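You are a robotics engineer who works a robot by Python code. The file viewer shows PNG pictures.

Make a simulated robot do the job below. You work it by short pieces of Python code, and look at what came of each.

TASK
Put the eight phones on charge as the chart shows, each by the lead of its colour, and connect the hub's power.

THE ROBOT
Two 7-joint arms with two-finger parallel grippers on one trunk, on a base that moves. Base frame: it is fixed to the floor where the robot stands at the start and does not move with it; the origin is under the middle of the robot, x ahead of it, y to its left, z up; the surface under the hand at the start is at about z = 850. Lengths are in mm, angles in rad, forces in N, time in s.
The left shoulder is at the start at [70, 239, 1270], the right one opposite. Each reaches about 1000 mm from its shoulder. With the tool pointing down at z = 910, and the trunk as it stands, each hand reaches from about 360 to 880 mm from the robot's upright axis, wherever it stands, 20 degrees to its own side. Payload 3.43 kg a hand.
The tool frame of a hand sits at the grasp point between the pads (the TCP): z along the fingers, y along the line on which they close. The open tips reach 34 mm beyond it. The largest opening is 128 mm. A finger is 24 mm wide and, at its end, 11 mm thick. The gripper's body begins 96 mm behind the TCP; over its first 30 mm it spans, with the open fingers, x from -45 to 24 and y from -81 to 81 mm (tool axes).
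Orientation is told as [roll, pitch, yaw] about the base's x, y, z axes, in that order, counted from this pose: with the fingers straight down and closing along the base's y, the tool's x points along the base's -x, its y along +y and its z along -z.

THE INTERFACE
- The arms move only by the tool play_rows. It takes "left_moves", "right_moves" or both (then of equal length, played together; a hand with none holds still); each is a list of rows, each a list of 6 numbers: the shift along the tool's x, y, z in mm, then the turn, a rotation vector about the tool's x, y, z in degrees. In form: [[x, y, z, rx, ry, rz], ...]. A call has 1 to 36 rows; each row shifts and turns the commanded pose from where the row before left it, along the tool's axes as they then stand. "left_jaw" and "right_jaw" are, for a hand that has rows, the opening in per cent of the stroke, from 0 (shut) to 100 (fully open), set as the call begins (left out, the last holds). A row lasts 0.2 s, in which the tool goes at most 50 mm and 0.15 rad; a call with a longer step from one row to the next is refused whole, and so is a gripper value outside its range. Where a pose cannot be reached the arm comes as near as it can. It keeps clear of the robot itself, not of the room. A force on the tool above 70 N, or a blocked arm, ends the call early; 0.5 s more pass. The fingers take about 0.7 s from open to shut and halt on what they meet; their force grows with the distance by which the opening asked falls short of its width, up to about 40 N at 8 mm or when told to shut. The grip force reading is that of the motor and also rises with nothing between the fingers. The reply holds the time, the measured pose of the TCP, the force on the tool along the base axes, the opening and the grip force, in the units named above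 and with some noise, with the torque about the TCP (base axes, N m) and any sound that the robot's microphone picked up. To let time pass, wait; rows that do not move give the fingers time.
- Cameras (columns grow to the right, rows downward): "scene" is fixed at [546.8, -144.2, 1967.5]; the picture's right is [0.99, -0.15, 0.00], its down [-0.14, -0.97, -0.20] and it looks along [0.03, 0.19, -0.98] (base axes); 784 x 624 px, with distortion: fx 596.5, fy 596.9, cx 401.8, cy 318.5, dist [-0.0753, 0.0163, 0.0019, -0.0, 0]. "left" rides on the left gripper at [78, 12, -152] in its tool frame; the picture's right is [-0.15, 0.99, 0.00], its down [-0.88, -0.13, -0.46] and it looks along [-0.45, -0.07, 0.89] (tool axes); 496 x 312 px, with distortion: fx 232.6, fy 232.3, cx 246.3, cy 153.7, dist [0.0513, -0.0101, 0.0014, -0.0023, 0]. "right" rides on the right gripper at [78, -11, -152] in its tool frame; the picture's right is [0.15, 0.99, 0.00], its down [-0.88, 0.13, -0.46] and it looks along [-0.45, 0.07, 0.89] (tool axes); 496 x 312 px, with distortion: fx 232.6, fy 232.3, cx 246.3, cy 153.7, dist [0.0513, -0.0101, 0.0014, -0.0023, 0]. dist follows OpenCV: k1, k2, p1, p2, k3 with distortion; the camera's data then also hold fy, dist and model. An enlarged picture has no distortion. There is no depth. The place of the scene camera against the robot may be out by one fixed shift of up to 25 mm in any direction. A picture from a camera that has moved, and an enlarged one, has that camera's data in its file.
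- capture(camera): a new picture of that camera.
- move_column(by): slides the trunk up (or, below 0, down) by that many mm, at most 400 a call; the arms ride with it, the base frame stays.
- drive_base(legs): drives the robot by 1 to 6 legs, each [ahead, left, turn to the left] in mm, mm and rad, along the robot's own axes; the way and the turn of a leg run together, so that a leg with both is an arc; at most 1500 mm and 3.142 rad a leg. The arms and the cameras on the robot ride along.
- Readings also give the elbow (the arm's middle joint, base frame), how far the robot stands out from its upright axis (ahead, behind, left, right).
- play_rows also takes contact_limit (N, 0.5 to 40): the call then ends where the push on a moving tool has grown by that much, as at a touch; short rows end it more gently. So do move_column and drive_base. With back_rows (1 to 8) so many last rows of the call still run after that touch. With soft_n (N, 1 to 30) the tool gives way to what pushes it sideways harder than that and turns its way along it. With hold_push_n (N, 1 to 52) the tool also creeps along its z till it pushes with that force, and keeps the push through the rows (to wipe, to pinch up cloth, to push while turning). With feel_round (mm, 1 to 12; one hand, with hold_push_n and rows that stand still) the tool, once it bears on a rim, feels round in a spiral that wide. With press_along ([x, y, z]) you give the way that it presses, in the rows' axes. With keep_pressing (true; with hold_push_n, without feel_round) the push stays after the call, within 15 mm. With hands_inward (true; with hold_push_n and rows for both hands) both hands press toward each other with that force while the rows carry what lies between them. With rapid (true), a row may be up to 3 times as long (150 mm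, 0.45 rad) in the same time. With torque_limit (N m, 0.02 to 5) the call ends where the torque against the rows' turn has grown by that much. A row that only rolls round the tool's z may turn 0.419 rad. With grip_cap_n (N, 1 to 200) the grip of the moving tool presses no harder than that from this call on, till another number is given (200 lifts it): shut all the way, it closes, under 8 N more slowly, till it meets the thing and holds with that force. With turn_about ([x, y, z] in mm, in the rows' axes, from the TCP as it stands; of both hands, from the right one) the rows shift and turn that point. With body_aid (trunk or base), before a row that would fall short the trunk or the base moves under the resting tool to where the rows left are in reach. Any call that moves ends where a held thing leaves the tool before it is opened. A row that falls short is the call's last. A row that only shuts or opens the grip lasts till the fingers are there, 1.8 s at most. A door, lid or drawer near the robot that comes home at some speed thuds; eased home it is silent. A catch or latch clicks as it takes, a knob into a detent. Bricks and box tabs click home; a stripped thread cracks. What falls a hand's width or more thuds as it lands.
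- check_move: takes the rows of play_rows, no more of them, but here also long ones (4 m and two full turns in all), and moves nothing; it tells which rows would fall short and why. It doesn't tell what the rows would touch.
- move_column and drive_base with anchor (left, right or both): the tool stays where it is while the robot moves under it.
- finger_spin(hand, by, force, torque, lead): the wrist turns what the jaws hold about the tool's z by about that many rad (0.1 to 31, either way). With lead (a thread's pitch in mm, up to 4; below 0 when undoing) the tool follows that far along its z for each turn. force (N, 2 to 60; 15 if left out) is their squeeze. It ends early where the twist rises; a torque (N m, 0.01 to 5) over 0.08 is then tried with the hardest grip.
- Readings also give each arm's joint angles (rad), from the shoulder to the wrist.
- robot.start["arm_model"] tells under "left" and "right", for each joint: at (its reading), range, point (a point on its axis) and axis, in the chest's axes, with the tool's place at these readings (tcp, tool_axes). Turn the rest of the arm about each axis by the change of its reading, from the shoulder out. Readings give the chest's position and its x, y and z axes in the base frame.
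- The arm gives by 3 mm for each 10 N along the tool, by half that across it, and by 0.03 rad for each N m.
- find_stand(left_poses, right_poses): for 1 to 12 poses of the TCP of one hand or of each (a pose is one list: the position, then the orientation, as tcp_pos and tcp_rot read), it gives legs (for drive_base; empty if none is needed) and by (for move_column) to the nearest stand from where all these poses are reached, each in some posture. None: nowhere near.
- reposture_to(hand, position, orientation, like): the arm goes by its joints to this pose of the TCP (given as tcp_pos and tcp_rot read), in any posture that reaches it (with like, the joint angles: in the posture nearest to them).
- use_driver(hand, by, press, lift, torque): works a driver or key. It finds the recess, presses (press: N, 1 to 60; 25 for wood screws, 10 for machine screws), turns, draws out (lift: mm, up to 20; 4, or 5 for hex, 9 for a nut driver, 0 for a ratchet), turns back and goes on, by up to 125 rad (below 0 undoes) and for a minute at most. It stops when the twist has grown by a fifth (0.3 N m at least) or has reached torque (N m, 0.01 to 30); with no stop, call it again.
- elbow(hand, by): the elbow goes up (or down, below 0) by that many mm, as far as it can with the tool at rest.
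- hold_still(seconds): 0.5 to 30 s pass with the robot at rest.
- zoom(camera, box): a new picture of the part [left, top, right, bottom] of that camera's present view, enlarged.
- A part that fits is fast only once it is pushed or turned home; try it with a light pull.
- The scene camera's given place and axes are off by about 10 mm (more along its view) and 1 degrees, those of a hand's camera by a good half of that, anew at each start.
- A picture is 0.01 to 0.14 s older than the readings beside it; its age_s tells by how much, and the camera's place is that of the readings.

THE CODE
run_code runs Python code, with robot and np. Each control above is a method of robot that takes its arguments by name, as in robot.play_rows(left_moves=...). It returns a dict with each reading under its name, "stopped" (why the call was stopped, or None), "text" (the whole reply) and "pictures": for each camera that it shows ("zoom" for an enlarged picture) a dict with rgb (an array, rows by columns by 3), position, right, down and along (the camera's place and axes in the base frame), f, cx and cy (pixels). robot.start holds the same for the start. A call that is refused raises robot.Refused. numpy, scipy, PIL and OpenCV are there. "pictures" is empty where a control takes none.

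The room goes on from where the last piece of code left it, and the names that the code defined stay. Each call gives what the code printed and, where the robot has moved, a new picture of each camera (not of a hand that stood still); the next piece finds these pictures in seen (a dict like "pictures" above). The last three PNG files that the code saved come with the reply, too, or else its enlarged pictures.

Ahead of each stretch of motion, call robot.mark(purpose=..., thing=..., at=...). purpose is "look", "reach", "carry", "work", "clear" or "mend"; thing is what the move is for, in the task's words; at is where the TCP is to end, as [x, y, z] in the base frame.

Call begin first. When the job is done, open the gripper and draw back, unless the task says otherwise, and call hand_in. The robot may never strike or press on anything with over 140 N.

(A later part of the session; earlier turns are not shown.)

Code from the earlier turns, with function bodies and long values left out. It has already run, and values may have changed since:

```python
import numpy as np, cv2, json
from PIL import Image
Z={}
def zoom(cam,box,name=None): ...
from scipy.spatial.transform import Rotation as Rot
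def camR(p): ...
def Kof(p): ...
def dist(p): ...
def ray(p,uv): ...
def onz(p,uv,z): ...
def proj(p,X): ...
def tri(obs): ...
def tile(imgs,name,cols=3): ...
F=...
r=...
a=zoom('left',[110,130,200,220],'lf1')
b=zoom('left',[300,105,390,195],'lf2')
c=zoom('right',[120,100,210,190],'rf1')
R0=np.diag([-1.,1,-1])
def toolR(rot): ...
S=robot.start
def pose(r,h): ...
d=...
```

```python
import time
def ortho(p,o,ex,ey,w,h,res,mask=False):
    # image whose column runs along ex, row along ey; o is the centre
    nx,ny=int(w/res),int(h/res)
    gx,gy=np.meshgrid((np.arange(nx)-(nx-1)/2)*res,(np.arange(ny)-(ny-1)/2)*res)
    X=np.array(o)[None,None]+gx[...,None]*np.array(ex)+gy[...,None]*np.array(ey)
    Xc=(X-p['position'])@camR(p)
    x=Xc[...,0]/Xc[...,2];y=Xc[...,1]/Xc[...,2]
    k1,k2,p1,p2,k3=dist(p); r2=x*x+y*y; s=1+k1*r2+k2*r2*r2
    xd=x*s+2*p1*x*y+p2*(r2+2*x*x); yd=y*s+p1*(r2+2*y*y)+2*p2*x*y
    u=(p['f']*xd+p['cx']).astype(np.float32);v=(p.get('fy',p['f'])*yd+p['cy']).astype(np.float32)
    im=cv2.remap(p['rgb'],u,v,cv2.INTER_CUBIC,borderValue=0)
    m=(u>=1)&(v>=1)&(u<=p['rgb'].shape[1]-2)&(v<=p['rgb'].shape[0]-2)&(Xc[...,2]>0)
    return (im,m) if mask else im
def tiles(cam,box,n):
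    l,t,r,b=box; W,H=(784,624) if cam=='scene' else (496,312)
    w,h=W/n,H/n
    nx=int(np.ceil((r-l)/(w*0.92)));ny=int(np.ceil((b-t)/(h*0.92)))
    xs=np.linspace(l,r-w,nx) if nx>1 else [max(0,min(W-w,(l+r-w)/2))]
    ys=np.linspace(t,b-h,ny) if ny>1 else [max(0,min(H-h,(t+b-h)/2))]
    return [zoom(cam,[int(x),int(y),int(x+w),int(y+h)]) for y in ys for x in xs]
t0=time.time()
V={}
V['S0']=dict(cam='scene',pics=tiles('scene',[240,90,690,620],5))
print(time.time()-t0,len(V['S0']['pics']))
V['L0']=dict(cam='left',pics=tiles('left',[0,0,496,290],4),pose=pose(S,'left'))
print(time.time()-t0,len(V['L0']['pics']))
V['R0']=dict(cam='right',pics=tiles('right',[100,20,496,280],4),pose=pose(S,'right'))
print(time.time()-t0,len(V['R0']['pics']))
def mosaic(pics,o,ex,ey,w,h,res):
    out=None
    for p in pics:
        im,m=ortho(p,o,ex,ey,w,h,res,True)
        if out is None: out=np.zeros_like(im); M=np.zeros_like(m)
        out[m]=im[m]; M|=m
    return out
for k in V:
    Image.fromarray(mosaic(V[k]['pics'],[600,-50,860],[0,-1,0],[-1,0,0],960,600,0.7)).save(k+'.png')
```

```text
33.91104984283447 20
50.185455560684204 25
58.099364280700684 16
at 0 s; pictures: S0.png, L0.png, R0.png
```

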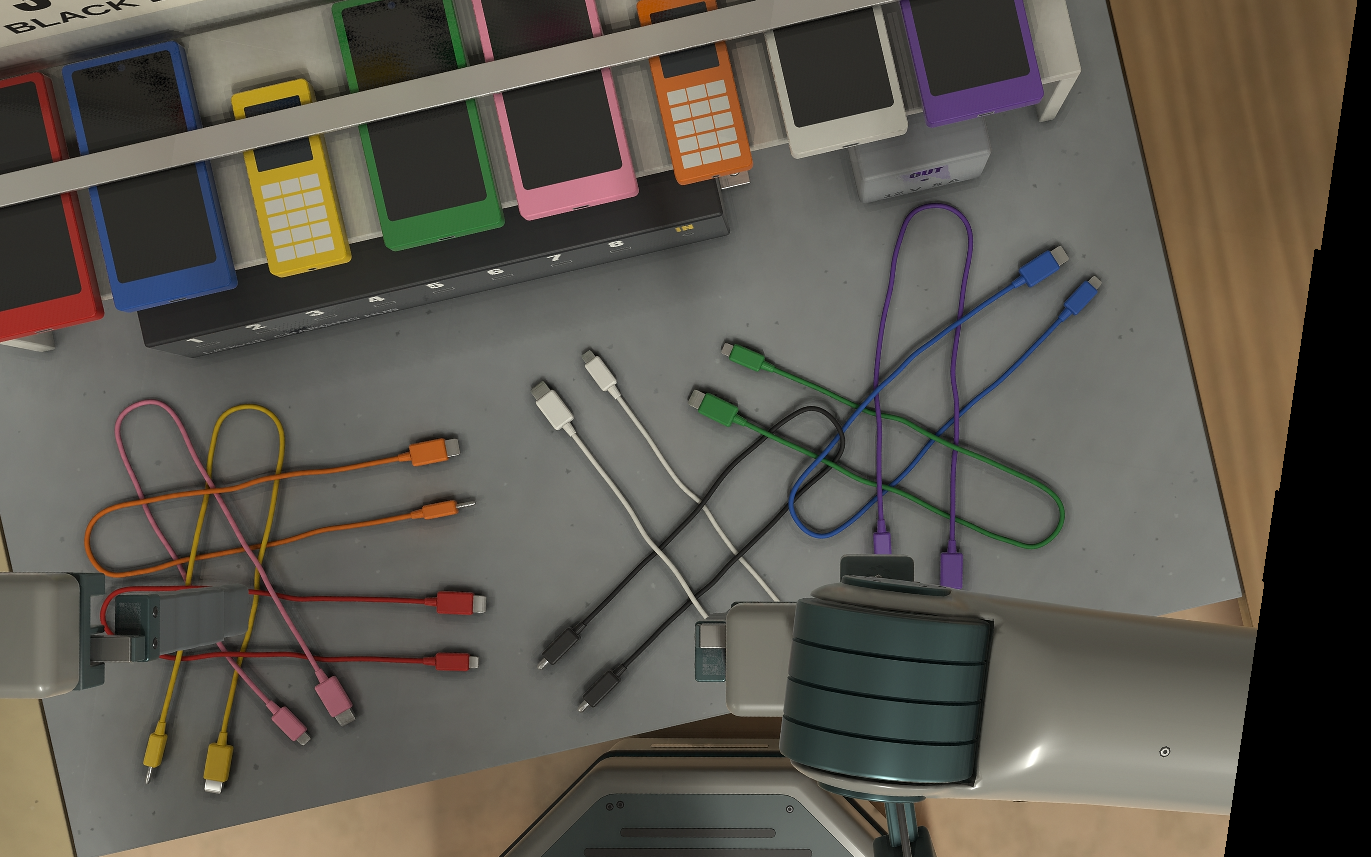

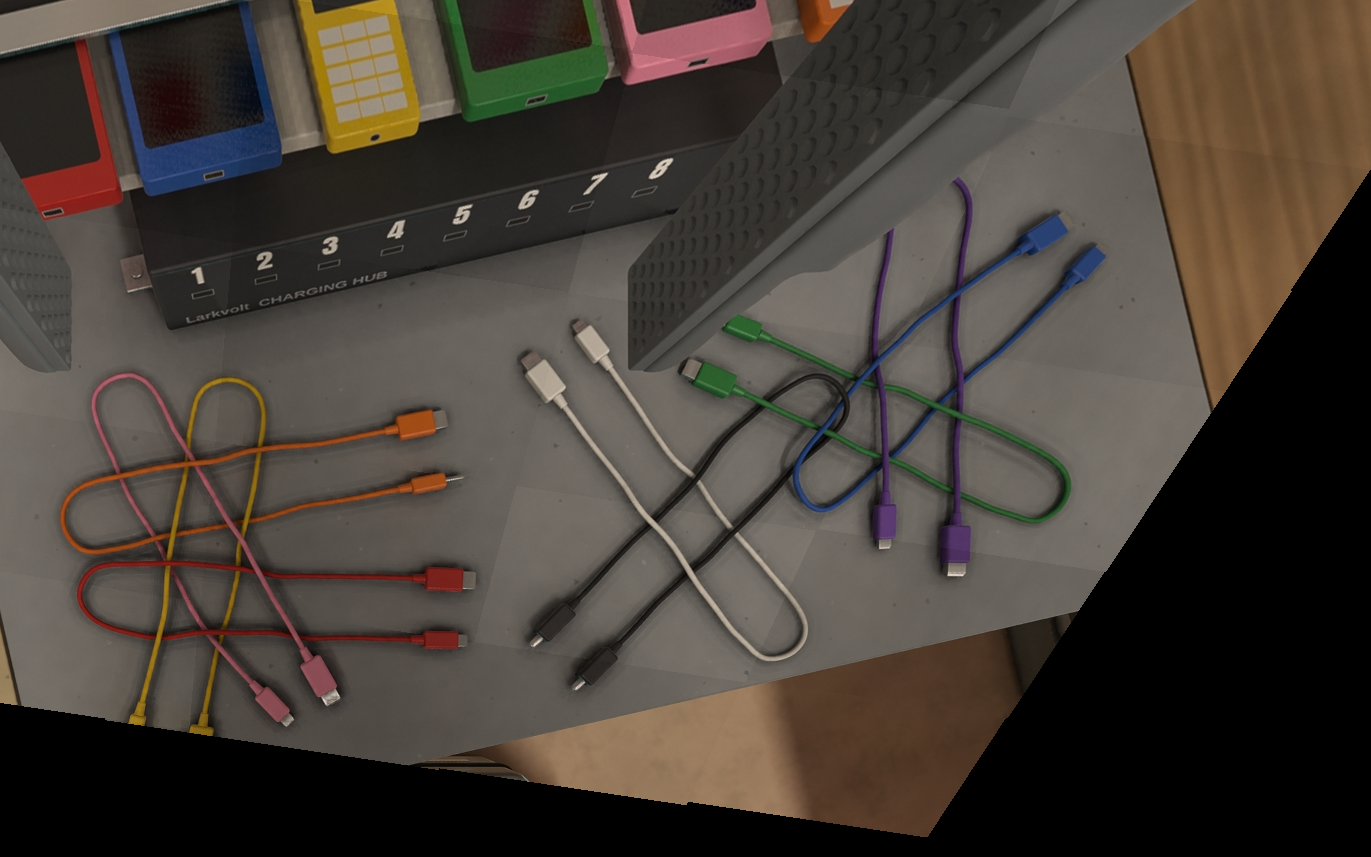

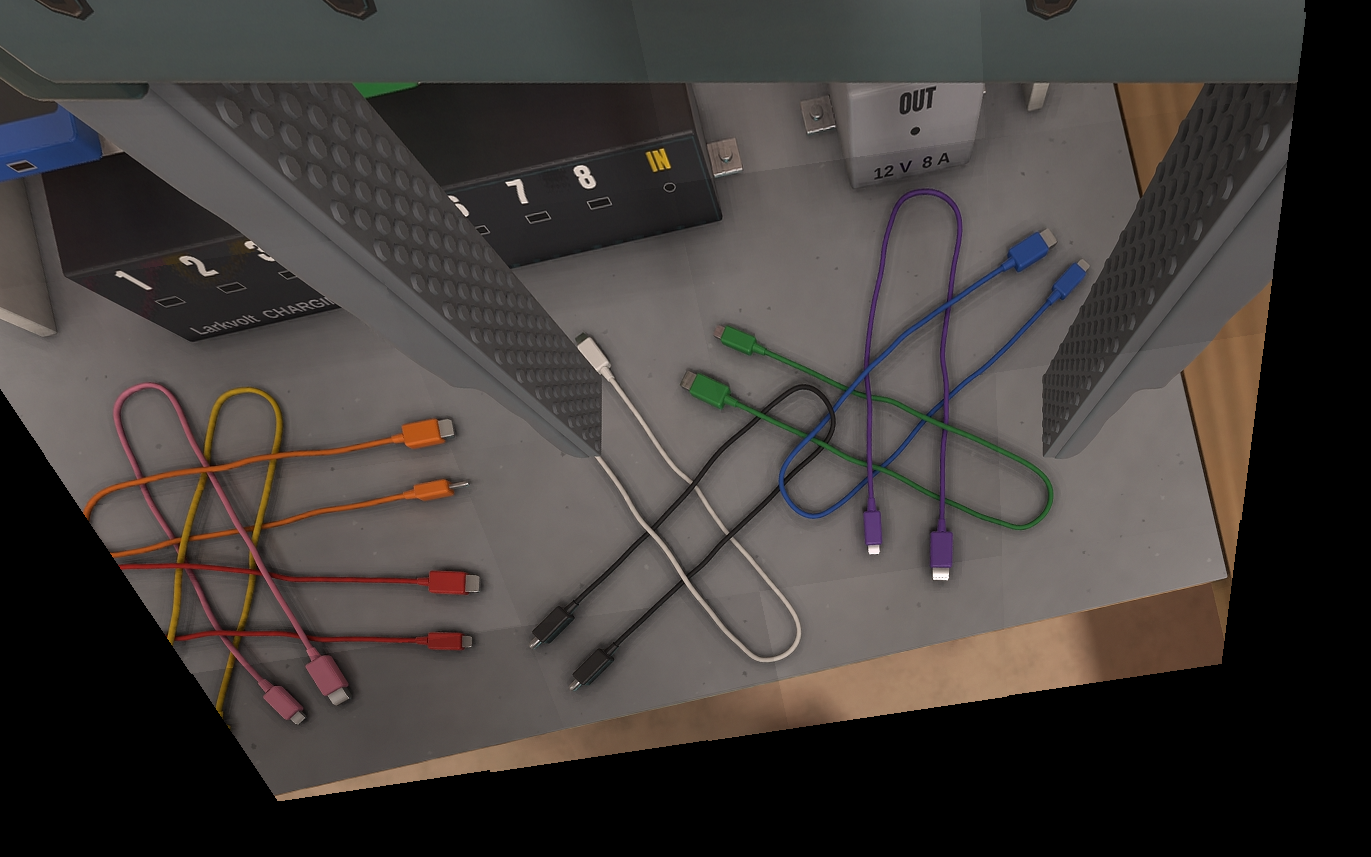

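```python
from scipy.optimize import least_squares
from scipy.sparse import lil_matrix
COR={'scene':np.zeros(6),'left':np.zeros(6),'right':np.zeros(6)}
VN={}   # per view corrections
def nomcam(v):
    p=V[v]['pics'][0]; R=camR(p); U,_,Wt=np.linalg.svd(R); return np.array(p['position'],float),U@Wt
def applycor(t,R,c): return t+R@c[:3], R@Rot.from_rotvec(c[3:]).as_matrix()
def fixp(p,cam,v=None):
    R=camR(p); U,_,Wt=np.linalg.svd(R); R=U@Wt
    t,R=applycor(np.array(p['position'],float),R,COR[cam]+(VN.get(v,0) if v else 0))
    q=dict(p); q['position']=t; q['right'],q['down'],q['along']=R.T; return q
def fixed(v): return [fixp(p,V[v]['cam'],v) for p in V[v]['pics']]
def norm_of(p,uv):
    return cv2.undistortPointsIter(np.array([[uv]],float),Kof(p),dist(p),None,None,(3,50,1e-9))[0,0]
def norm_X(v,X,cor=True):
    t,R=nomcam(v)
    if cor: t,R=applycor(t,R,COR[V[v]['cam']]+VN.get(v,0))
    c=R.T@(np.array(X)-t); return c[:2]/c[2]
OBS=[]  # (view, point, xy, sigma)
vm={'l':'L0','r':'R0','s':'S0','p':'S0'}
for k,o in F.items():
    if k in('wsmall','screw','hubFLbottom'): continue
    for n,uv in o: OBS.append((vm[n[0]],k,norm_of(Z[n],uv),1.0/Z[n]['f']))
def mp(uv): return np.array([600-(uv[1]-428)*0.7,-50-(uv[0]-685)*0.7,860])
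MP={'oA':{'S0':(428,451),'L0':(417,425),'R0':(421,433)},
'rA':{'S0':(455,603),'L0':(445,579),'R0':(447,582)},
'rS':{'S0':(452,661),'L0':(441,640),'R0':(445,641)},
'pA':{'S0':(333,694),'L0':(320,675),'R0':(326,674)},
'pS':{'S0':(288,722),'L0':(272,702),'R0':(281,702)},
'gA':{'S0':(718,409),'L0':(715,379),'R0':(709,389)},
'bA':{'S0':(1039,266),'L0':(1043,233),'R0':(1028,250)},
'bS':{'S0':(1080,297),'L0':(1086,264),'R0':(1070,280)},
'k1':{'S0':(561,644),'L0':(555,621),'R0':(553,624)},
'k2':{'S0':(602,686),'L0':(597,665),'R0':(594,666)},
'wS':{'S0':(600,372),'L0':(592,343),'R0':(593,355)},
'vA':{'L0':(956,544),'R0':(941,548)},
}
for k,o in MP.items():
    for v,uv in o.items(): OBS.append((v,'plug_'+k,norm_X(v,mp(uv),False),0.003))
MOUNT={}
for h,v in (('left','L0'),('right','R0')):
    t,R=V[v]['pose']; tc,Rc=nomcam(v); MOUNT[h]=(R.T@(tc-t),R.T@Rc)
FOBS=[] # (hand, sx, sy, halfgap, xy, sigma)
for h,items in [('left',[('lf1',(415,66),1,-1),('lf1',(457,189),-1,-1),('lf2',(258,79),1,1),('lf2',(258,217),-1,1)]),('right',[('rf1',(419,67),1,-1),('rf1',(419,192),-1,-1),('rf2',(257,73),1,1),('rf2',(221,187),-1,1)])]:
    for n,uv,sx,sy in items: FOBS.append((h,sx,sy,63.9,norm_of(Z[n],(np.array(uv)+0.5)/1.5-0.5),1.5/810))
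PTS={}; G={'zmat':850.,'fw':11.2,'fz':34.}
def BA(verbose=True,vs=(0.3,0.0012)):
    pts=sorted({o[1] for o in OBS}); views=sorted({o[0] for o in OBS if V[o[0]]['cam']!='scene'})
    for k in pts:
        if k not in PTS:
            A=np.zeros((3,3));b=np.zeros(3)
            for v,kk,xy,s in OBS:
                if kk==k:
                    t,R=applycor(*nomcam(v),COR[V[v]['cam']]); d=R@np.r_[xy,1]; d/=np.linalg.norm(d); M=np.eye(3)-np.outer(d,d);A+=M;b+=M@t
            PTS[k]=np.linalg.solve(A+1e-9*np.eye(3),b)
    cams=['scene','left','right']; pi={k:i for i,k in enumerate(pts)}
    allv=sorted({o[0] for o in OBS}); vi={k:i for i,k in enumerate(allv)}
    ov=np.array([vi[o[0]] for o in OBS]);op=np.array([pi[o[1]] for o in OBS]);oxy=np.array([o[2] for o in OBS]);osg=np.array([o[3] for o in OBS])
    nom=[nomcam(v) for v in allv]
    x0=np.concatenate([COR[c] for c in cams]+[[G['zmat'],G['fw'],G['fz']]]+[VN.get(v,np.zeros(6)) for v in views]+[PTS[k] for k in pts])
    nv=len(views); o0=21+6*nv
    mat=np.array([i for i,k in enumerate(pts) if k.startswith('m_')],int)
    plug=np.array([i for i,k in enumerate(pts) if k.startswith('plug_')],int)
    def res(x,parts=False):
        C={c:x[6*i:6*i+6] for i,c in enumerate(cams)}; zm,fw,fz=x[18:21]
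        N={v:x[21+6*i:27+6*i] for i,v in enumerate(views)}
        P=x[o0:].reshape(-1,3)
        T=[applycor(*nom[i],C[V[v]['cam']]+N.get(v,0)) for i,v in enumerate(allv)]
        Tt=np.array([a for a,b in T]);TR=np.array([b for a,b in T])
        c=np.einsum('nij,ni->nj',TR[ov],P[op]-Tt[ov])
        r1=((c[:,:2]/c[:,2:]-oxy)/osg[:,None])
        r2=[]
        for h,sx,sy,g,xy,s in FOBS:
            t,R=applycor(*MOUNT[h],C[h]); c=R.T@(np.array([sx*fw,sy*g,fz])-t); r2+=list((c[:2]/c[2]-xy)/s)
        r3=np.concatenate([C['scene']/np.r_[20,20,20,.02,.02,.02],C['left']/np.r_[7,7,7,.012,.012,.012],C['right']/np.r_[7,7,7,.012,.012,.012],[(zm-G.get('zm0',850))/G.get('zms',20),(fw-11.5)/1,(fz-34)/0.5]]+[N[v]/np.r_[[vs[0]]*3,[vs[1]]*3] for v in views])
        r4=np.r_[(P[mat,2]-zm)/0.05,(P[plug,2]-zm-7)/2.]
        if parts: return r1,np.array(r2),r3,r4
        return np.r_[r1.ravel(),r2,r3,r4]
    n=len(res(x0)); J=lil_matrix((n,len(x0)),dtype=int)
    for j,o in enumerate(OBS):
        ci=cams.index(V[o[0]]['cam']); J[2*j:2*j+2,6*ci:6*ci+6]=1
        if o[0] in views: k=views.index(o[0]); J[2*j:2*j+2,21+6*k:27+6*k]=1
        J[2*j:2*j+2,o0+3*op[j]:o0+3*op[j]+3]=1
    a=2*len(OBS); J[a:a+2*len(FOBS),6:21]=1; a+=2*len(FOBS)
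    for j in range(o0): J[a+j,j]=1
    a+=o0
    for j,i in enumerate(list(mat)+list(plug)): J[a+j,18]=1;J[a+j,o0+3*i+2]=1
    from scipy.optimize._numdiff import approx_derivative,group_columns
    from scipy.sparse import diags,csr_matrix
    from scipy.sparse.linalg import spsolve
    J=csr_matrix(J);grp=group_columns(J); x=x0.copy(); no=2*len(OBS)
    for it in range(15):
        r=res(x); Jx=approx_derivative(res,x,sparsity=(J,grp),abs_step=1e-6,method='2-point')
        w=np.ones(len(r)); e=np.linalg.norm(r[:no].reshape(-1,2),axis=1); w[:no]=np.repeat(1/(1+(e/2.5)**2),2) if it>2 else 1
        H=(Jx.T@diags(w)@Jx).tocsc(); dx=-spsolve(H+1e-9*diags(np.ones(len(x))).tocsc(),Jx.T@(w*r)); x+=dx
        if it>4 and np.abs(dx).max()<1e-3: break
    for i,c in enumerate(cams): COR[c]=x[6*i:6*i+6].copy()
    G['zmat'],G['fw'],G['fz']=x[18:21]
    for i,v in enumerate(views): VN[v]=x[21+6*i:27+6*i].copy()
    for i,k in enumerate(pts): PTS[k]=x[o0+3*i:o0+3*i+3].copy()
    r1,r2,r3,r4=res(x,True)
    if verbose:
        sd=np.sqrt(np.diag(np.linalg.inv(H.toarray()))[:21])
        for i,c in enumerate(cams): print(c,COR[c][:3],np.degrees(COR[c][3:]),'sd',sd[6*i:6*i+3],np.degrees(sd[6*i+3:6*i+6]))
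        print({k:round(float(v),2) for k,v in G.items()},sd[18:21])
        e=np.linalg.norm(r1,axis=1); print('n',len(e),'median',np.median(e),'>3:',(e>3).sum(),'finger',r2)
        for v in views: print(v,VN[v][:3],np.degrees(VN[v][3:]))
    return r1
r1=BA()
for k in F: 
    if k in PTS: print(k,PTS[k])
```

```text
scene [ 16.07  -5.83 -17.42] [ 0.31 -0.02 -0.13] sd [7.09 5.02 2.52] [0.27 0.43 0.2 ]
left [ 2.54 -8.93  8.17] [-0.19  0.14  0.04] sd [0.8  1.13 0.69] [0.32 0.21 0.13]
right [-2.48 -0.95 -5.32] [-0.26  0.1  -0.17] sd [1.05 1.34 0.75] [0.36 0.26 0.12]
{'zmat': 843.74, 'fw': 11.29, 'fz': 33.97} [2.96 0.14 0.5 ]
n 60 median 0.2484991749535177 >3: 0 finger [-0.1   0.02 -0.13 -0.1   0.11  0.87  0.14 -1.    0.45 -0.47 -0.21  0.39  0.24 -0.45 -0.61  0.69]
L0 [-0.    0.02  0.03] [-0.01  0.    0.  ]
R0 [ 0.01 -0.03 -0.03] [ 0.    0.01 -0.01]
h8 [740.82   0.76 887.13]
h7 [731.57  41.58 886.32]
h1 [674.46 287.78 885.91]
h2 [684.18 247.1  885.67]
IN [751.82 -46.22 886.36]
OUT [ 789.47 -210.38  887.5 ]
blue [694.08 272.2  975.31]
yellow [713.64 186.   976.47]
green [733.76 100.09 975.65]
pink [753.5   13.9  976.47]
at 0 s; pictures: none, as the robot has not moved
```

```python
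from scipy import ndimage as ndi
def footprint(p,z,lim=((300,900),(-520,480))):
    h,w=p['rgb'].shape[:2]
    c=[]
    for uv in [(0,0),(w,0),(0,h),(w,h)]:
        o,d=ray(p,uv); 
        if d[2]>-0.1: d=d.copy(); d[2]=-0.1
        c.append(o+d*(z-o[2])/d[2])
    c=np.array(c); lo=np.maximum(c.min(0)[:2],[lim[0][0],lim[1][0]]);hi=np.minimum(c.max(0)[:2],[lim[0][1],lim[1][1]])
    return lo,hi
def specks(v,res=0.25):
    out=[];z=G['zmat']
    for p in fixed(v):
        lo,hi=footprint(p,z)
        if (hi-lo).min()<10: continue
        o=np.r_[(lo+hi)/2,z]; im,m=ortho(p,o,[1,0,0],[0,1,0],*(hi-lo),res,True)
        g=np.log(im.astype(np.float32).mean(2)+5)
        a=cv2.GaussianBlur(g,(0,0),0.6/res);b=cv2.GaussianBlur(g,(0,0),1.8/res); d=b-a
        sat=cv2.GaussianBlur((im.max(2).astype(np.float32)-im.min(2))/(im.max(2)+1.),(0,0),2)
        bad=(~m)|(sat>0.2)|(im.mean(2)<55)|(np.abs(d)>0.25)
        bad=ndi.binary_dilation(bad,iterations=int(4/res))
        pk=(d==ndi.maximum_filter(d,size=int(5/res)))&(d>0.025)&~bad
        for y,x in zip(*np.nonzero(pk)):
            R=int(4/res)
            if y<R or x<R or y>=d.shape[0]-R or x>=d.shape[1]-R: continue
            w=d[y-R:y+R+1,x-R:x+R+1]; yy,xx=np.mgrid[-R:R+1,-R:R+1]; rr=np.hypot(yy,xx)*res
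            if w[(rr>2.6)&(rr<4)].max()>0.35*d[y,x]: continue
            ww=np.clip(w-0.4*d[y,x],0,None)*(rr<2.6)
            cx=x+(ww*xx).sum()/ww.sum();cy=y+(ww*yy).sum()/ww.sum()
            X=o+np.array([(cx-(d.shape[1]-1)/2)*res,(cy-(d.shape[0]-1)/2)*res,0])
            if not any(np.linalg.norm(X-q[0])<1 for q in out): out.append((X,norm_X(v,X),d[y,x],p['f']))
    return out
SP={v:specks(v) for v in V}
print({v:len(s) for v,s in SP.items()})
def link(tol=2.0):
    global OBS
    OBS=[o for o in OBS if not o[1].startswith('m_')]
    for k in [k for k in PTS if k.startswith('m_')]: del PTS[k]
    cl=[]
    for v in SP:
        t,R=applycor(*nomcam(v),COR[V[v]['cam']]+VN.get(v,0))
        for X,xy,s,f in SP[v]:
            d=R@np.r_[xy,1]; X=t+d*(G['zmat']-t[2])/d[2]; dd=np.linalg.norm(X-t)
            sg=max(0.35/f,0.08/dd)
            best=min(cl,key=lambda c:np.linalg.norm(c[0]-X)) if cl else None
            if best is not None and np.linalg.norm(best[0]-X)<tol and v not in [a[0] for a in best[1]]: best[1].append((v,xy,sg))
            else: cl.append([X,[(v,xy,sg)]])
    n=0
    for X,o in cl:
        if len(o)>=2:
            k='m_%d'%n;n+=1;PTS[k]=X.copy()
            for v,xy,sg in o: OBS.append((v,k,xy,sg))
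    print('linked',n)
link(2.5); r1=BA()
link(1.5); r1=BA()
for k in F: 
    if k in PTS: print(k,PTS[k])
```

```text
{'S0': 86, 'L0': 90, 'R0': 75}
linked 79
scene [ 15.61  -2.08 -17.69] [ 0.53  0.05 -0.22] sd [1.48 1.03 1.2 ] [0.05 0.07 0.08]
left [ 1.93 -9.32  7.99] [-0.31  0.3   0.06] sd [0.35 0.37 0.63] [0.07 0.08 0.09]
right [-2.93 -1.48 -5.15] [-0.41  0.21 -0.13] sd [0.37 0.4  0.65] [0.08 0.08 0.09]
{'zmat': 844.59, 'fw': 11.3, 'fz': 33.97} [1.03 0.14 0.5 ]
n 261 median 0.23970413121543882 >3: 1 finger [ 0.04  0.01 -0.01 -0.13  0.05  0.92 -0.04 -1.05  0.28 -0.42 -0.35  0.53  0.43 -0.54 -0.49  0.61]
L0 [-0.01  0.03 -0.02] [-0.01  0.    0.  ]
R0 [ 0.02 -0.03  0.02] [ 0.    0.01 -0.  ]
linked 78
scene [ 15.63  -2.08 -17.68] [ 0.53  0.05 -0.22] sd [1.48 1.03 1.2 ] [0.05 0.07 0.08]
left [ 1.93 -9.32  7.99] [-0.31  0.3   0.06] sd [0.35 0.37 0.63] [0.07 0.08 0.09]
right [-2.93 -1.49 -5.15] [-0.41  0.21 -0.13] sd [0.37 0.4  0.65] [0.08 0.08 0.09]
{'zmat': 844.59, 'fw': 11.3, 'fz': 33.97} [1.03 0.14 0.5 ]
n 259 median 0.2354823103110204 >3: 0 finger [ 0.04  0.01 -0.   -0.13  0.05  0.92 -0.04 -1.05  0.28 -0.42 -0.35  0.53  0.44 -0.54 -0.49  0.61]
L0 [-0.01  0.03 -0.02] [-0.01  0.    0.  ]
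R0 [ 0.02 -0.03  0.02] [ 0.    0.01 -0.  ]
h8 [741.85   1.44 887.23]
h7 [732.54  42.28 886.55]
h1 [675.05 288.41 887.01]
h2 [684.82 247.75 886.64]
IN [752.84 -45.6  886.53]
OUT [ 790.75 -209.79  887.06]
blue [694.48 272.56 976.45]
yellow [714.35 186.51 976.66]
green [734.59 100.53 975.64]
pink [754.43  14.27 976.31]
at 0 s; pictures: none, as the robot has not moved
```

```python
PH=np.arctan2(PTS['h8'][0]-PTS['h1'][0],PTS['h1'][1]-PTS['h8'][1]); print(np.degrees(PH))
U=np.array([np.cos(PH),np.sin(PH),0]);Vv=np.array([-np.sin(PH),np.cos(PH),0]);EZ=np.array([0,0,1.])
def uvz(X): return np.array([X@U,X@Vv,X[2]])
def XYZ(u,v,z): return u*U+v*Vv+z*EZ
for k in F:
    if k in PTS: print(k,uvz(PTS[k]))
ims=[]
for v in ['L0','R0','S0']:
    ims.append(mosaic(fixed(v),XYZ(738.2,-112,976),-Vv,-EZ,720,30,0.45))
    ims.append(mosaic(fixed(v),XYZ(722.9,-112,882),-Vv,-EZ,720,80,0.45))
Image.fromarray(np.vstack(ims)).save('t.png')
def look(cam,X,half=30,n=6):
    # enlarged picture of the present view about the point X (corrected camera)
    p=robot.capture(camera=cam)['pictures'][cam]; q=fixp(p,cam); uv=proj(q,X)[0]
    H,W=p['rgb'].shape[:2]; d=(np.array(X)-q['position'])@q['along']
    hp=max(half*p['f']/d,H/n/2); w=hp*W/H
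    x0=min(max(uv[0]-w,0),W-2*w);y0=min(max(uv[1]-hp,0),H-2*hp)
    return fixp(zoom(cam,[int(x0),int(y0),int(x0+2*w),int(y0+2*hp)]),cam)
for k in PTS:
    if k.startswith('plug'): print(k,PTS[k])
ims=[]
for k in ['oA','rS','k1','gA']:
    X=PTS['plug_'+k]
    for cam in ['scene','left','right']:
        p=look(cam,X); ims.append(ortho(p,[X[0],X[1],G['zmat']+5],[0,-1,0],[-1,0,0],80,60,0.2))
tile(ims,'t2.png',3)
```

```text
13.10411452459743
h8 [ 722.86 -166.79  887.23]
h7 [ 723.05 -124.9   886.55]
h1 [722.86 127.85 887.01]
h2 [723.15  86.03 886.64]
IN [ 722.9  -215.1   886.53]
OUT [ 722.59 -383.61  887.06]
blue [738.19 108.01 976.45]
yellow [738.03  19.7  976.66]
green [738.25 -68.63 975.64]
pink [ 738.02 -157.15  976.31]
plug_bA [ 735.3  -293.98  850.71]
plug_bS [ 713.57 -324.04  850.63]
plug_gA [633.02 -64.44 851.5 ]
plug_k1 [463.59  47.2  851.53]
plug_k2 [433.29  17.69 851.22]
plug_oA [600.82 143.3  851.66]
plug_pA [426.43 210.59 851.63]
plug_pS [406.82 243.69 851.27]
plug_rA [493.15 123.67 851.69]
plug_rS [450.8  125.79 850.91]
plug_vA [ 518.52 -231.88  851.2 ]
plug_wS [658.34  20.34 850.86]
at 0 s; pictures: t.png, t2.png
```

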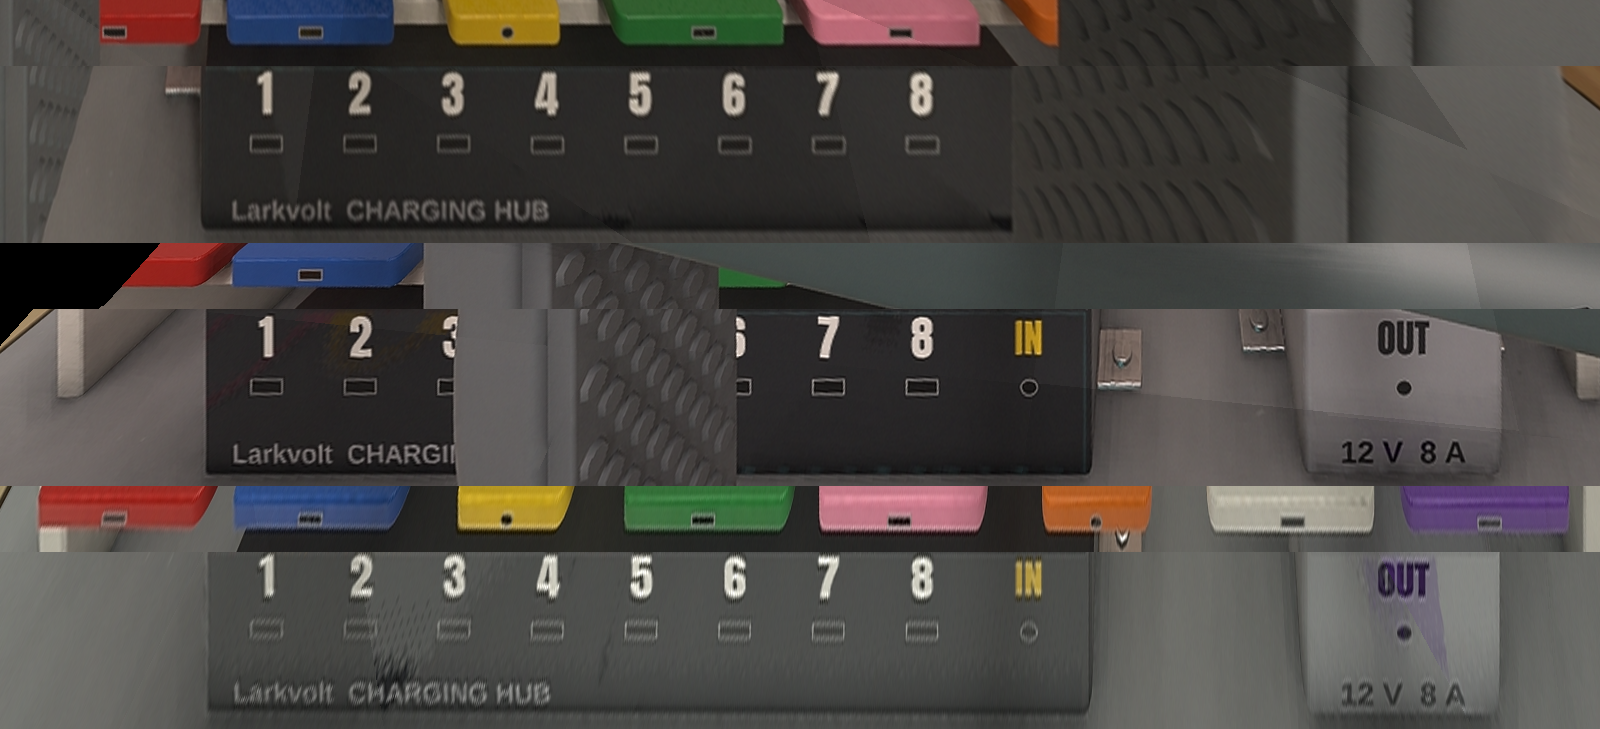

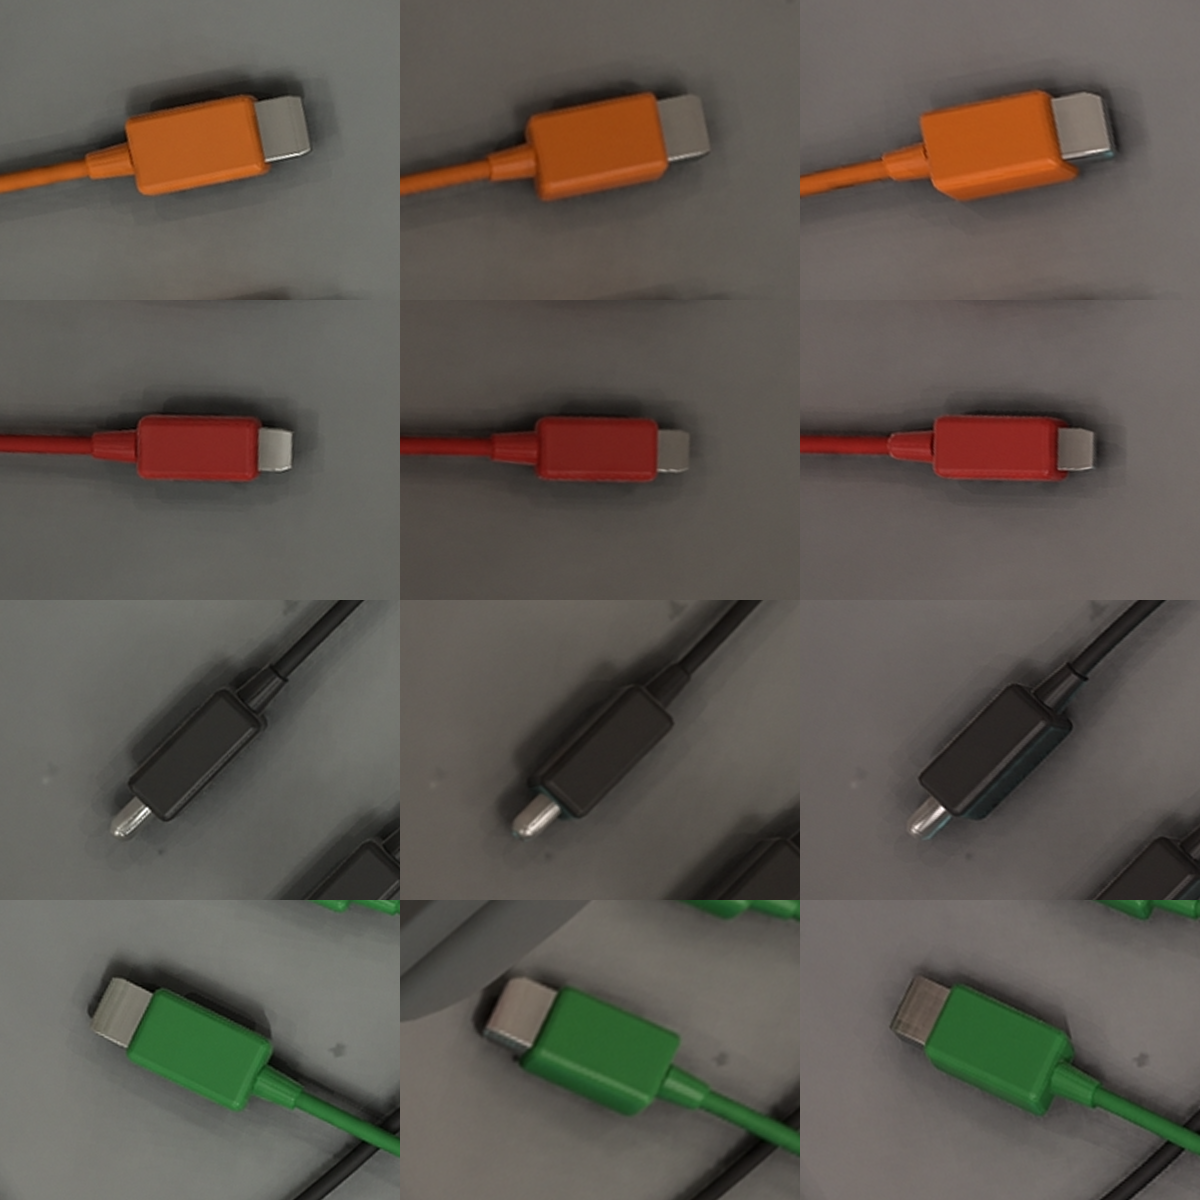

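```python
t,R=V['L0']['pose']
ims=[]
for s in (-1,1):
    im=mosaic(fixed('L0'),t+R@np.array([0,s*63.9,-30]),R[:,0],R[:,2],80,150,0.2)
    for x in range(-40,41,10): cv2.line(im,(int(200+x*5),0),(int(200+x*5),749),(0,255,255) if x else (255,0,0),1)
    for z in range(-100,41,20): cv2.line(im,(0,int(375+(z+30)*5)),(399,int(375+(z+30)*5)),(0,255,255) if z else (255,0,0),1); cv2.putText(im,str(z),(2,int(375+(z+30)*5)),0,0.5,(255,255,0),1)
    ims.append(im)
im=mosaic(fixed('L0'),t+R@np.array([11.3,-80,-30]),R[:,1],R[:,2],80,150,0.2)
for x in range(-40,41,10): cv2.line(im,(int(200+(x-4)*5),0),(int(200+(x-4)*5),749),(0,255,255) if x!=20 else (255,0,0),1)
ims.append(im)
tile(ims,'t.png',3)
p=zoom('scene',[200,0,400,240]); Image.fromarray(p['rgb']).save('t2.png')
p=zoom('scene',[230,380,420,560]); Image.fromarray(p['rgb']).save('t3.png')
```

```text
at 0 s; pictures: t.png, t2.png, t3.png
```

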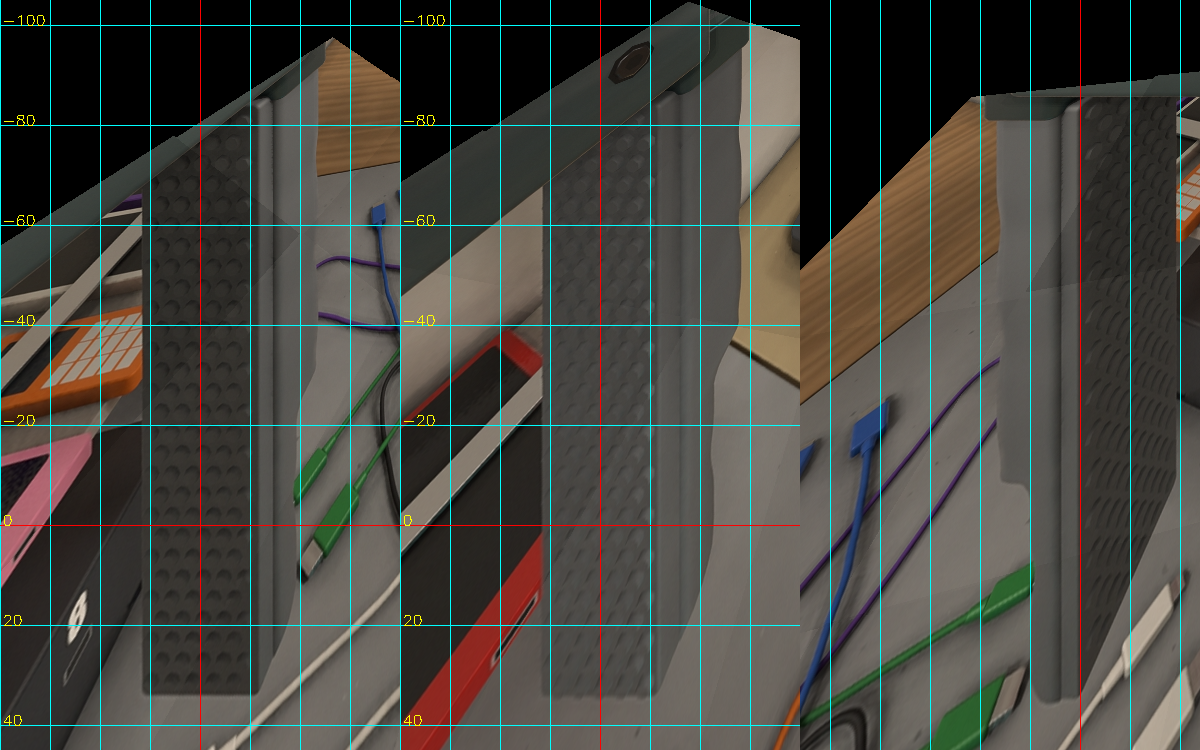

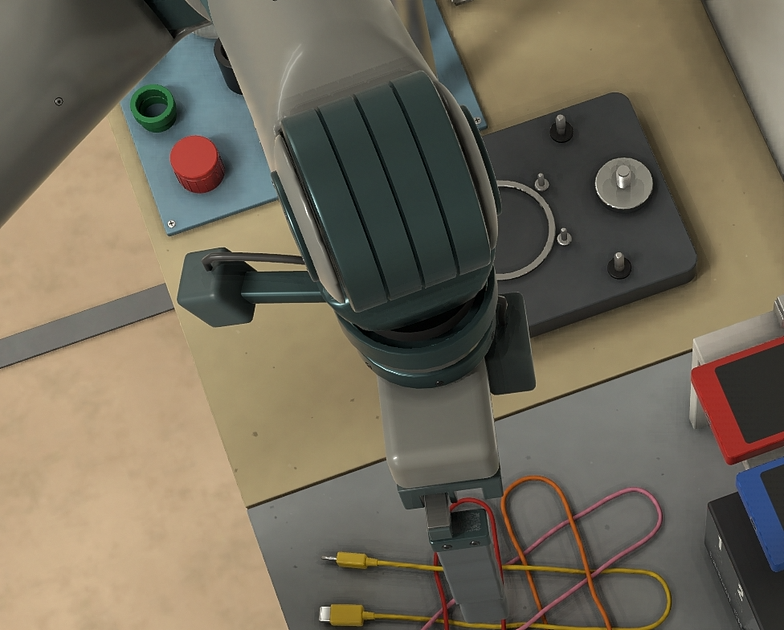

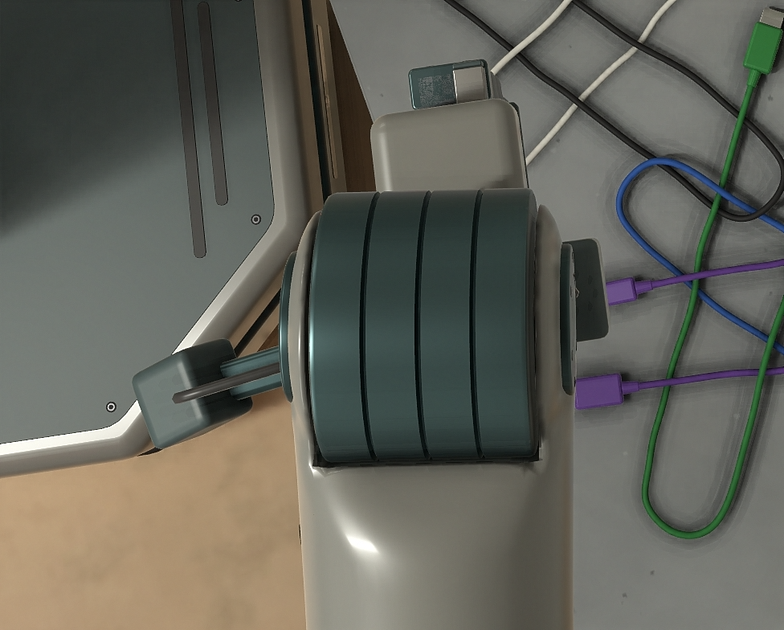

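```python
from scipy.optimize import minimize
from scipy.spatial import ConvexHull
HUE={'red':0,'orange':12,'yellow':24,'green':63,'blue':110,'purple':136,'pink':171}
def colourness(rgb,col):
    f=rgb.astype(np.float32); hsv=cv2.cvtColor(rgb,cv2.COLOR_RGB2HSV).astype(np.float32)
    if col in HUE:
        dh=np.abs((hsv[...,0]-HUE[col]+90)%180-90); s=hsv[...,1]/255
        s0=0.27 if col=='pink' else 0.36
        return np.clip((s-s0)/0.25+0.5,0,1)*np.clip((13-dh)/4,0,1) if col not in('green','blue','purple') else np.clip((s-s0)/0.25+0.5,0,1)*np.clip((20-dh)/5,0,1)
    g=f.mean(2); m=np.median(g)
    if col=='white': return np.clip((g/m-1.0)/0.4,0,1)*(hsv[...,1]<70)
    return np.clip((0.75-g/m)/0.35,0,1)
# L,W,T of the body; tip length, width, thickness
DIM={'A':[26,16,8.5,9,12,4.5],'C':[24,12.4,6.5,6.5,8.3,2.6],'P':[24,10,9,12,3,3],'K':[28,11,11,9.5,5.5,5.5]}
_sph=np.array([[np.cos(a)*np.cos(b),np.sin(a)*np.cos(b),np.sin(b)] for a in np.linspace(0,2*np.pi,12,endpoint=False) for b in np.linspace(-np.pi/2,np.pi/2,7)])
_cor=np.array([[i,j,k] for i in(-1,1) for j in(-1,1) for k in(-1,1)])
def boxpts(L,W,T,r=1.3): return (_cor[:,None]*(np.array([L,W,T])/2-r)+_sph[None]*r).reshape(-1,3)
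def pproj(p,X):
    c=(X-p['position'])@camR(p); return np.c_[p['f']*c[:,0]/c[:,2]+p['cx'],p.get('fy',p['f'])*c[:,1]/c[:,2]+p['cy']]
def plugR(yaw,pitch=0,roll=0): return Rot.from_euler('xyz',[roll,pitch,yaw]).as_matrix()
def sil(p,c,R,dim,n=120):
    uv=pproj(p,boxpts(*dim[:3])@R.T+c); h=uv[ConvexHull(uv).vertices]; h=np.r_[h,h[:1]]
    s=np.r_[0,np.cumsum(np.linalg.norm(np.diff(h,axis=0),axis=1))]; t=np.linspace(0,s[-1],n,endpoint=False)
    P=np.c_[np.interp(t,s,h[:,0]),np.interp(t,s,h[:,1])]; d=np.roll(P,-1,0)-np.roll(P,1,0); d/=np.linalg.norm(d,axis=1)[:,None]
    return P,np.c_[d[:,1],-d[:,0]],s[-1]/n
def samp(C,P): return ndi.map_coordinates(C,[P[:,1],P[:,0]],order=1,mode='nearest')
def fitplug(pics,col,typ,xy,yaw,free='',z=None,pitch=0,roll=0):
    dim=list(DIM[typ]); Cs=[colourness(p['rgb'],col) for p in pics]
    names=['x','y','yaw']+free.split()
    par=dict(x=xy[0],y=xy[1],yaw=yaw,z=(z if z is not None else G['zmat']+dim[2]/2),pitch=pitch,roll=roll,L=dim[0],W=dim[1],T=dim[2])
    sc=np.array([0.08 if n in('yaw','pitch','roll') else 1. for n in names])
    def build(a):
        q=dict(par); 
        for n,v in zip(names,a*sc): q[n]=par[n]+v
        if 'T' in names and 'z' not in names: q['z']=G['zmat']+q['T']/2
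        return q
    a=np.zeros(len(names))
    for bl in (1.6,0.7,0.25):
        B=[];D=[]
        for p,C in zip(pics,Cs):
            k=p['f']/((np.array([par['x'],par['y'],par['z']])-p['position'])@p['along']); B.append(cv2.GaussianBlur(C,(0,0),max(bl*k,0.6))); D.append(max(bl*k,0.8))
        def cost(a):
            q=build(a); s=0
            for p,b,d in zip(pics,B,D):
                P,N,ds=sil(p,np.array([q['x'],q['y'],q['z']]),plugR(q['yaw'],q['pitch'],q['roll']),[q['L'],q['W'],q['T']]); s+=np.mean(samp(b,P-d*N)-samp(b,P+d*N))
            return -s/len(pics)
        r=minimize(cost,a,method='Nelder-Mead',options=dict(initial_simplex=np.vstack([a,a+np.eye(len(a))*bl]),xatol=0.01,fatol=1e-5,maxiter=1500)); a=r.x
    q=build(a); q['score']=-r.fun; q['typ']=typ; q['col']=col; return q
def drawplug(p,q,size=300,span=32):
    c=np.array([q['x'],q['y'],q['z']]);R=plugR(q['yaw'],q['pitch'],q['roll']); d=DIM[q['typ']]
    uv=pproj(p,c[None])[0]; k=p['f']/((c-p['position'])@p['along']); s=size/(2*span*k)
    M=np.array([[s,0,size/2-s*uv[0]],[0,s,size/2-s*uv[1]]]); im=cv2.warpAffine(p['rgb'],M,(size,size),flags=cv2.INTER_CUBIC)
    for cc,dd in ((c,[q['L'],q['W'],q['T']]),(c+R[:,0]*(q['L']+d[3])/2,[d[3],d[4],max(d[5],2.61)])):
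        P,N,_=sil(p,cc,R,dd,50 if cc is c else 24)
        for u in P*s+M[:,2]: cv2.circle(im,(int(u[0]*16),int(u[1]*16)),12,(0,255,255),-1,cv2.LINE_AA,4)
    return im
def show(q): return ' '.join('%s %.2f'%(k,np.degrees(q[k]) if k in('yaw','pitch','roll') else q[k]) for k in ['x','y','z','yaw','pitch','roll','L','W','T','score'])
ims=[];PL={}
for name,col,typ,xy,yaw in [('oA','orange','A',(601,143),-82),('gA','green','A',(633,-64),68),('rS','red','C',(451,126),-90),('oS','orange','P',(560,135),-80),('k1','black','K',(464,47),137)]:
    pics=[look(cam,[*xy,849]) for cam in ('scene','left','right')]
    q=fitplug(pics,col,typ,xy,np.radians(yaw),'L W T z'); PL[name]=q; print(name,show(q))
    ims+=[drawplug(p,q) for p in pics]
tile(ims,'t.png',6)
```

```text
oA x 601.89 y 143.92 z 848.70 yaw -78.79 pitch 0.00 roll 0.00 L 26.24 W 16.75 T 7.70 score 0.46
gA x 632.94 y -64.29 z 849.29 yaw 64.76 pitch 0.00 roll 0.00 L 25.48 W 15.51 T 7.46 score 0.47
rS x 451.28 y 126.31 z 849.58 yaw -91.12 pitch 0.00 roll 0.00 L 24.33 W 13.32 T 2.60 score 0.46
oS x 560.60 y 135.30 z 849.75 yaw -78.86 pitch 0.00 roll 0.00 L 24.00 W 10.84 T 9.27 score 0.43
k1 x 462.89 y 47.51 z 850.39 yaw 135.26 pitch 0.00 roll 0.00 L 27.27 W 11.32 T 12.03 score 0.27
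at 0 s; pictures: t.png
```

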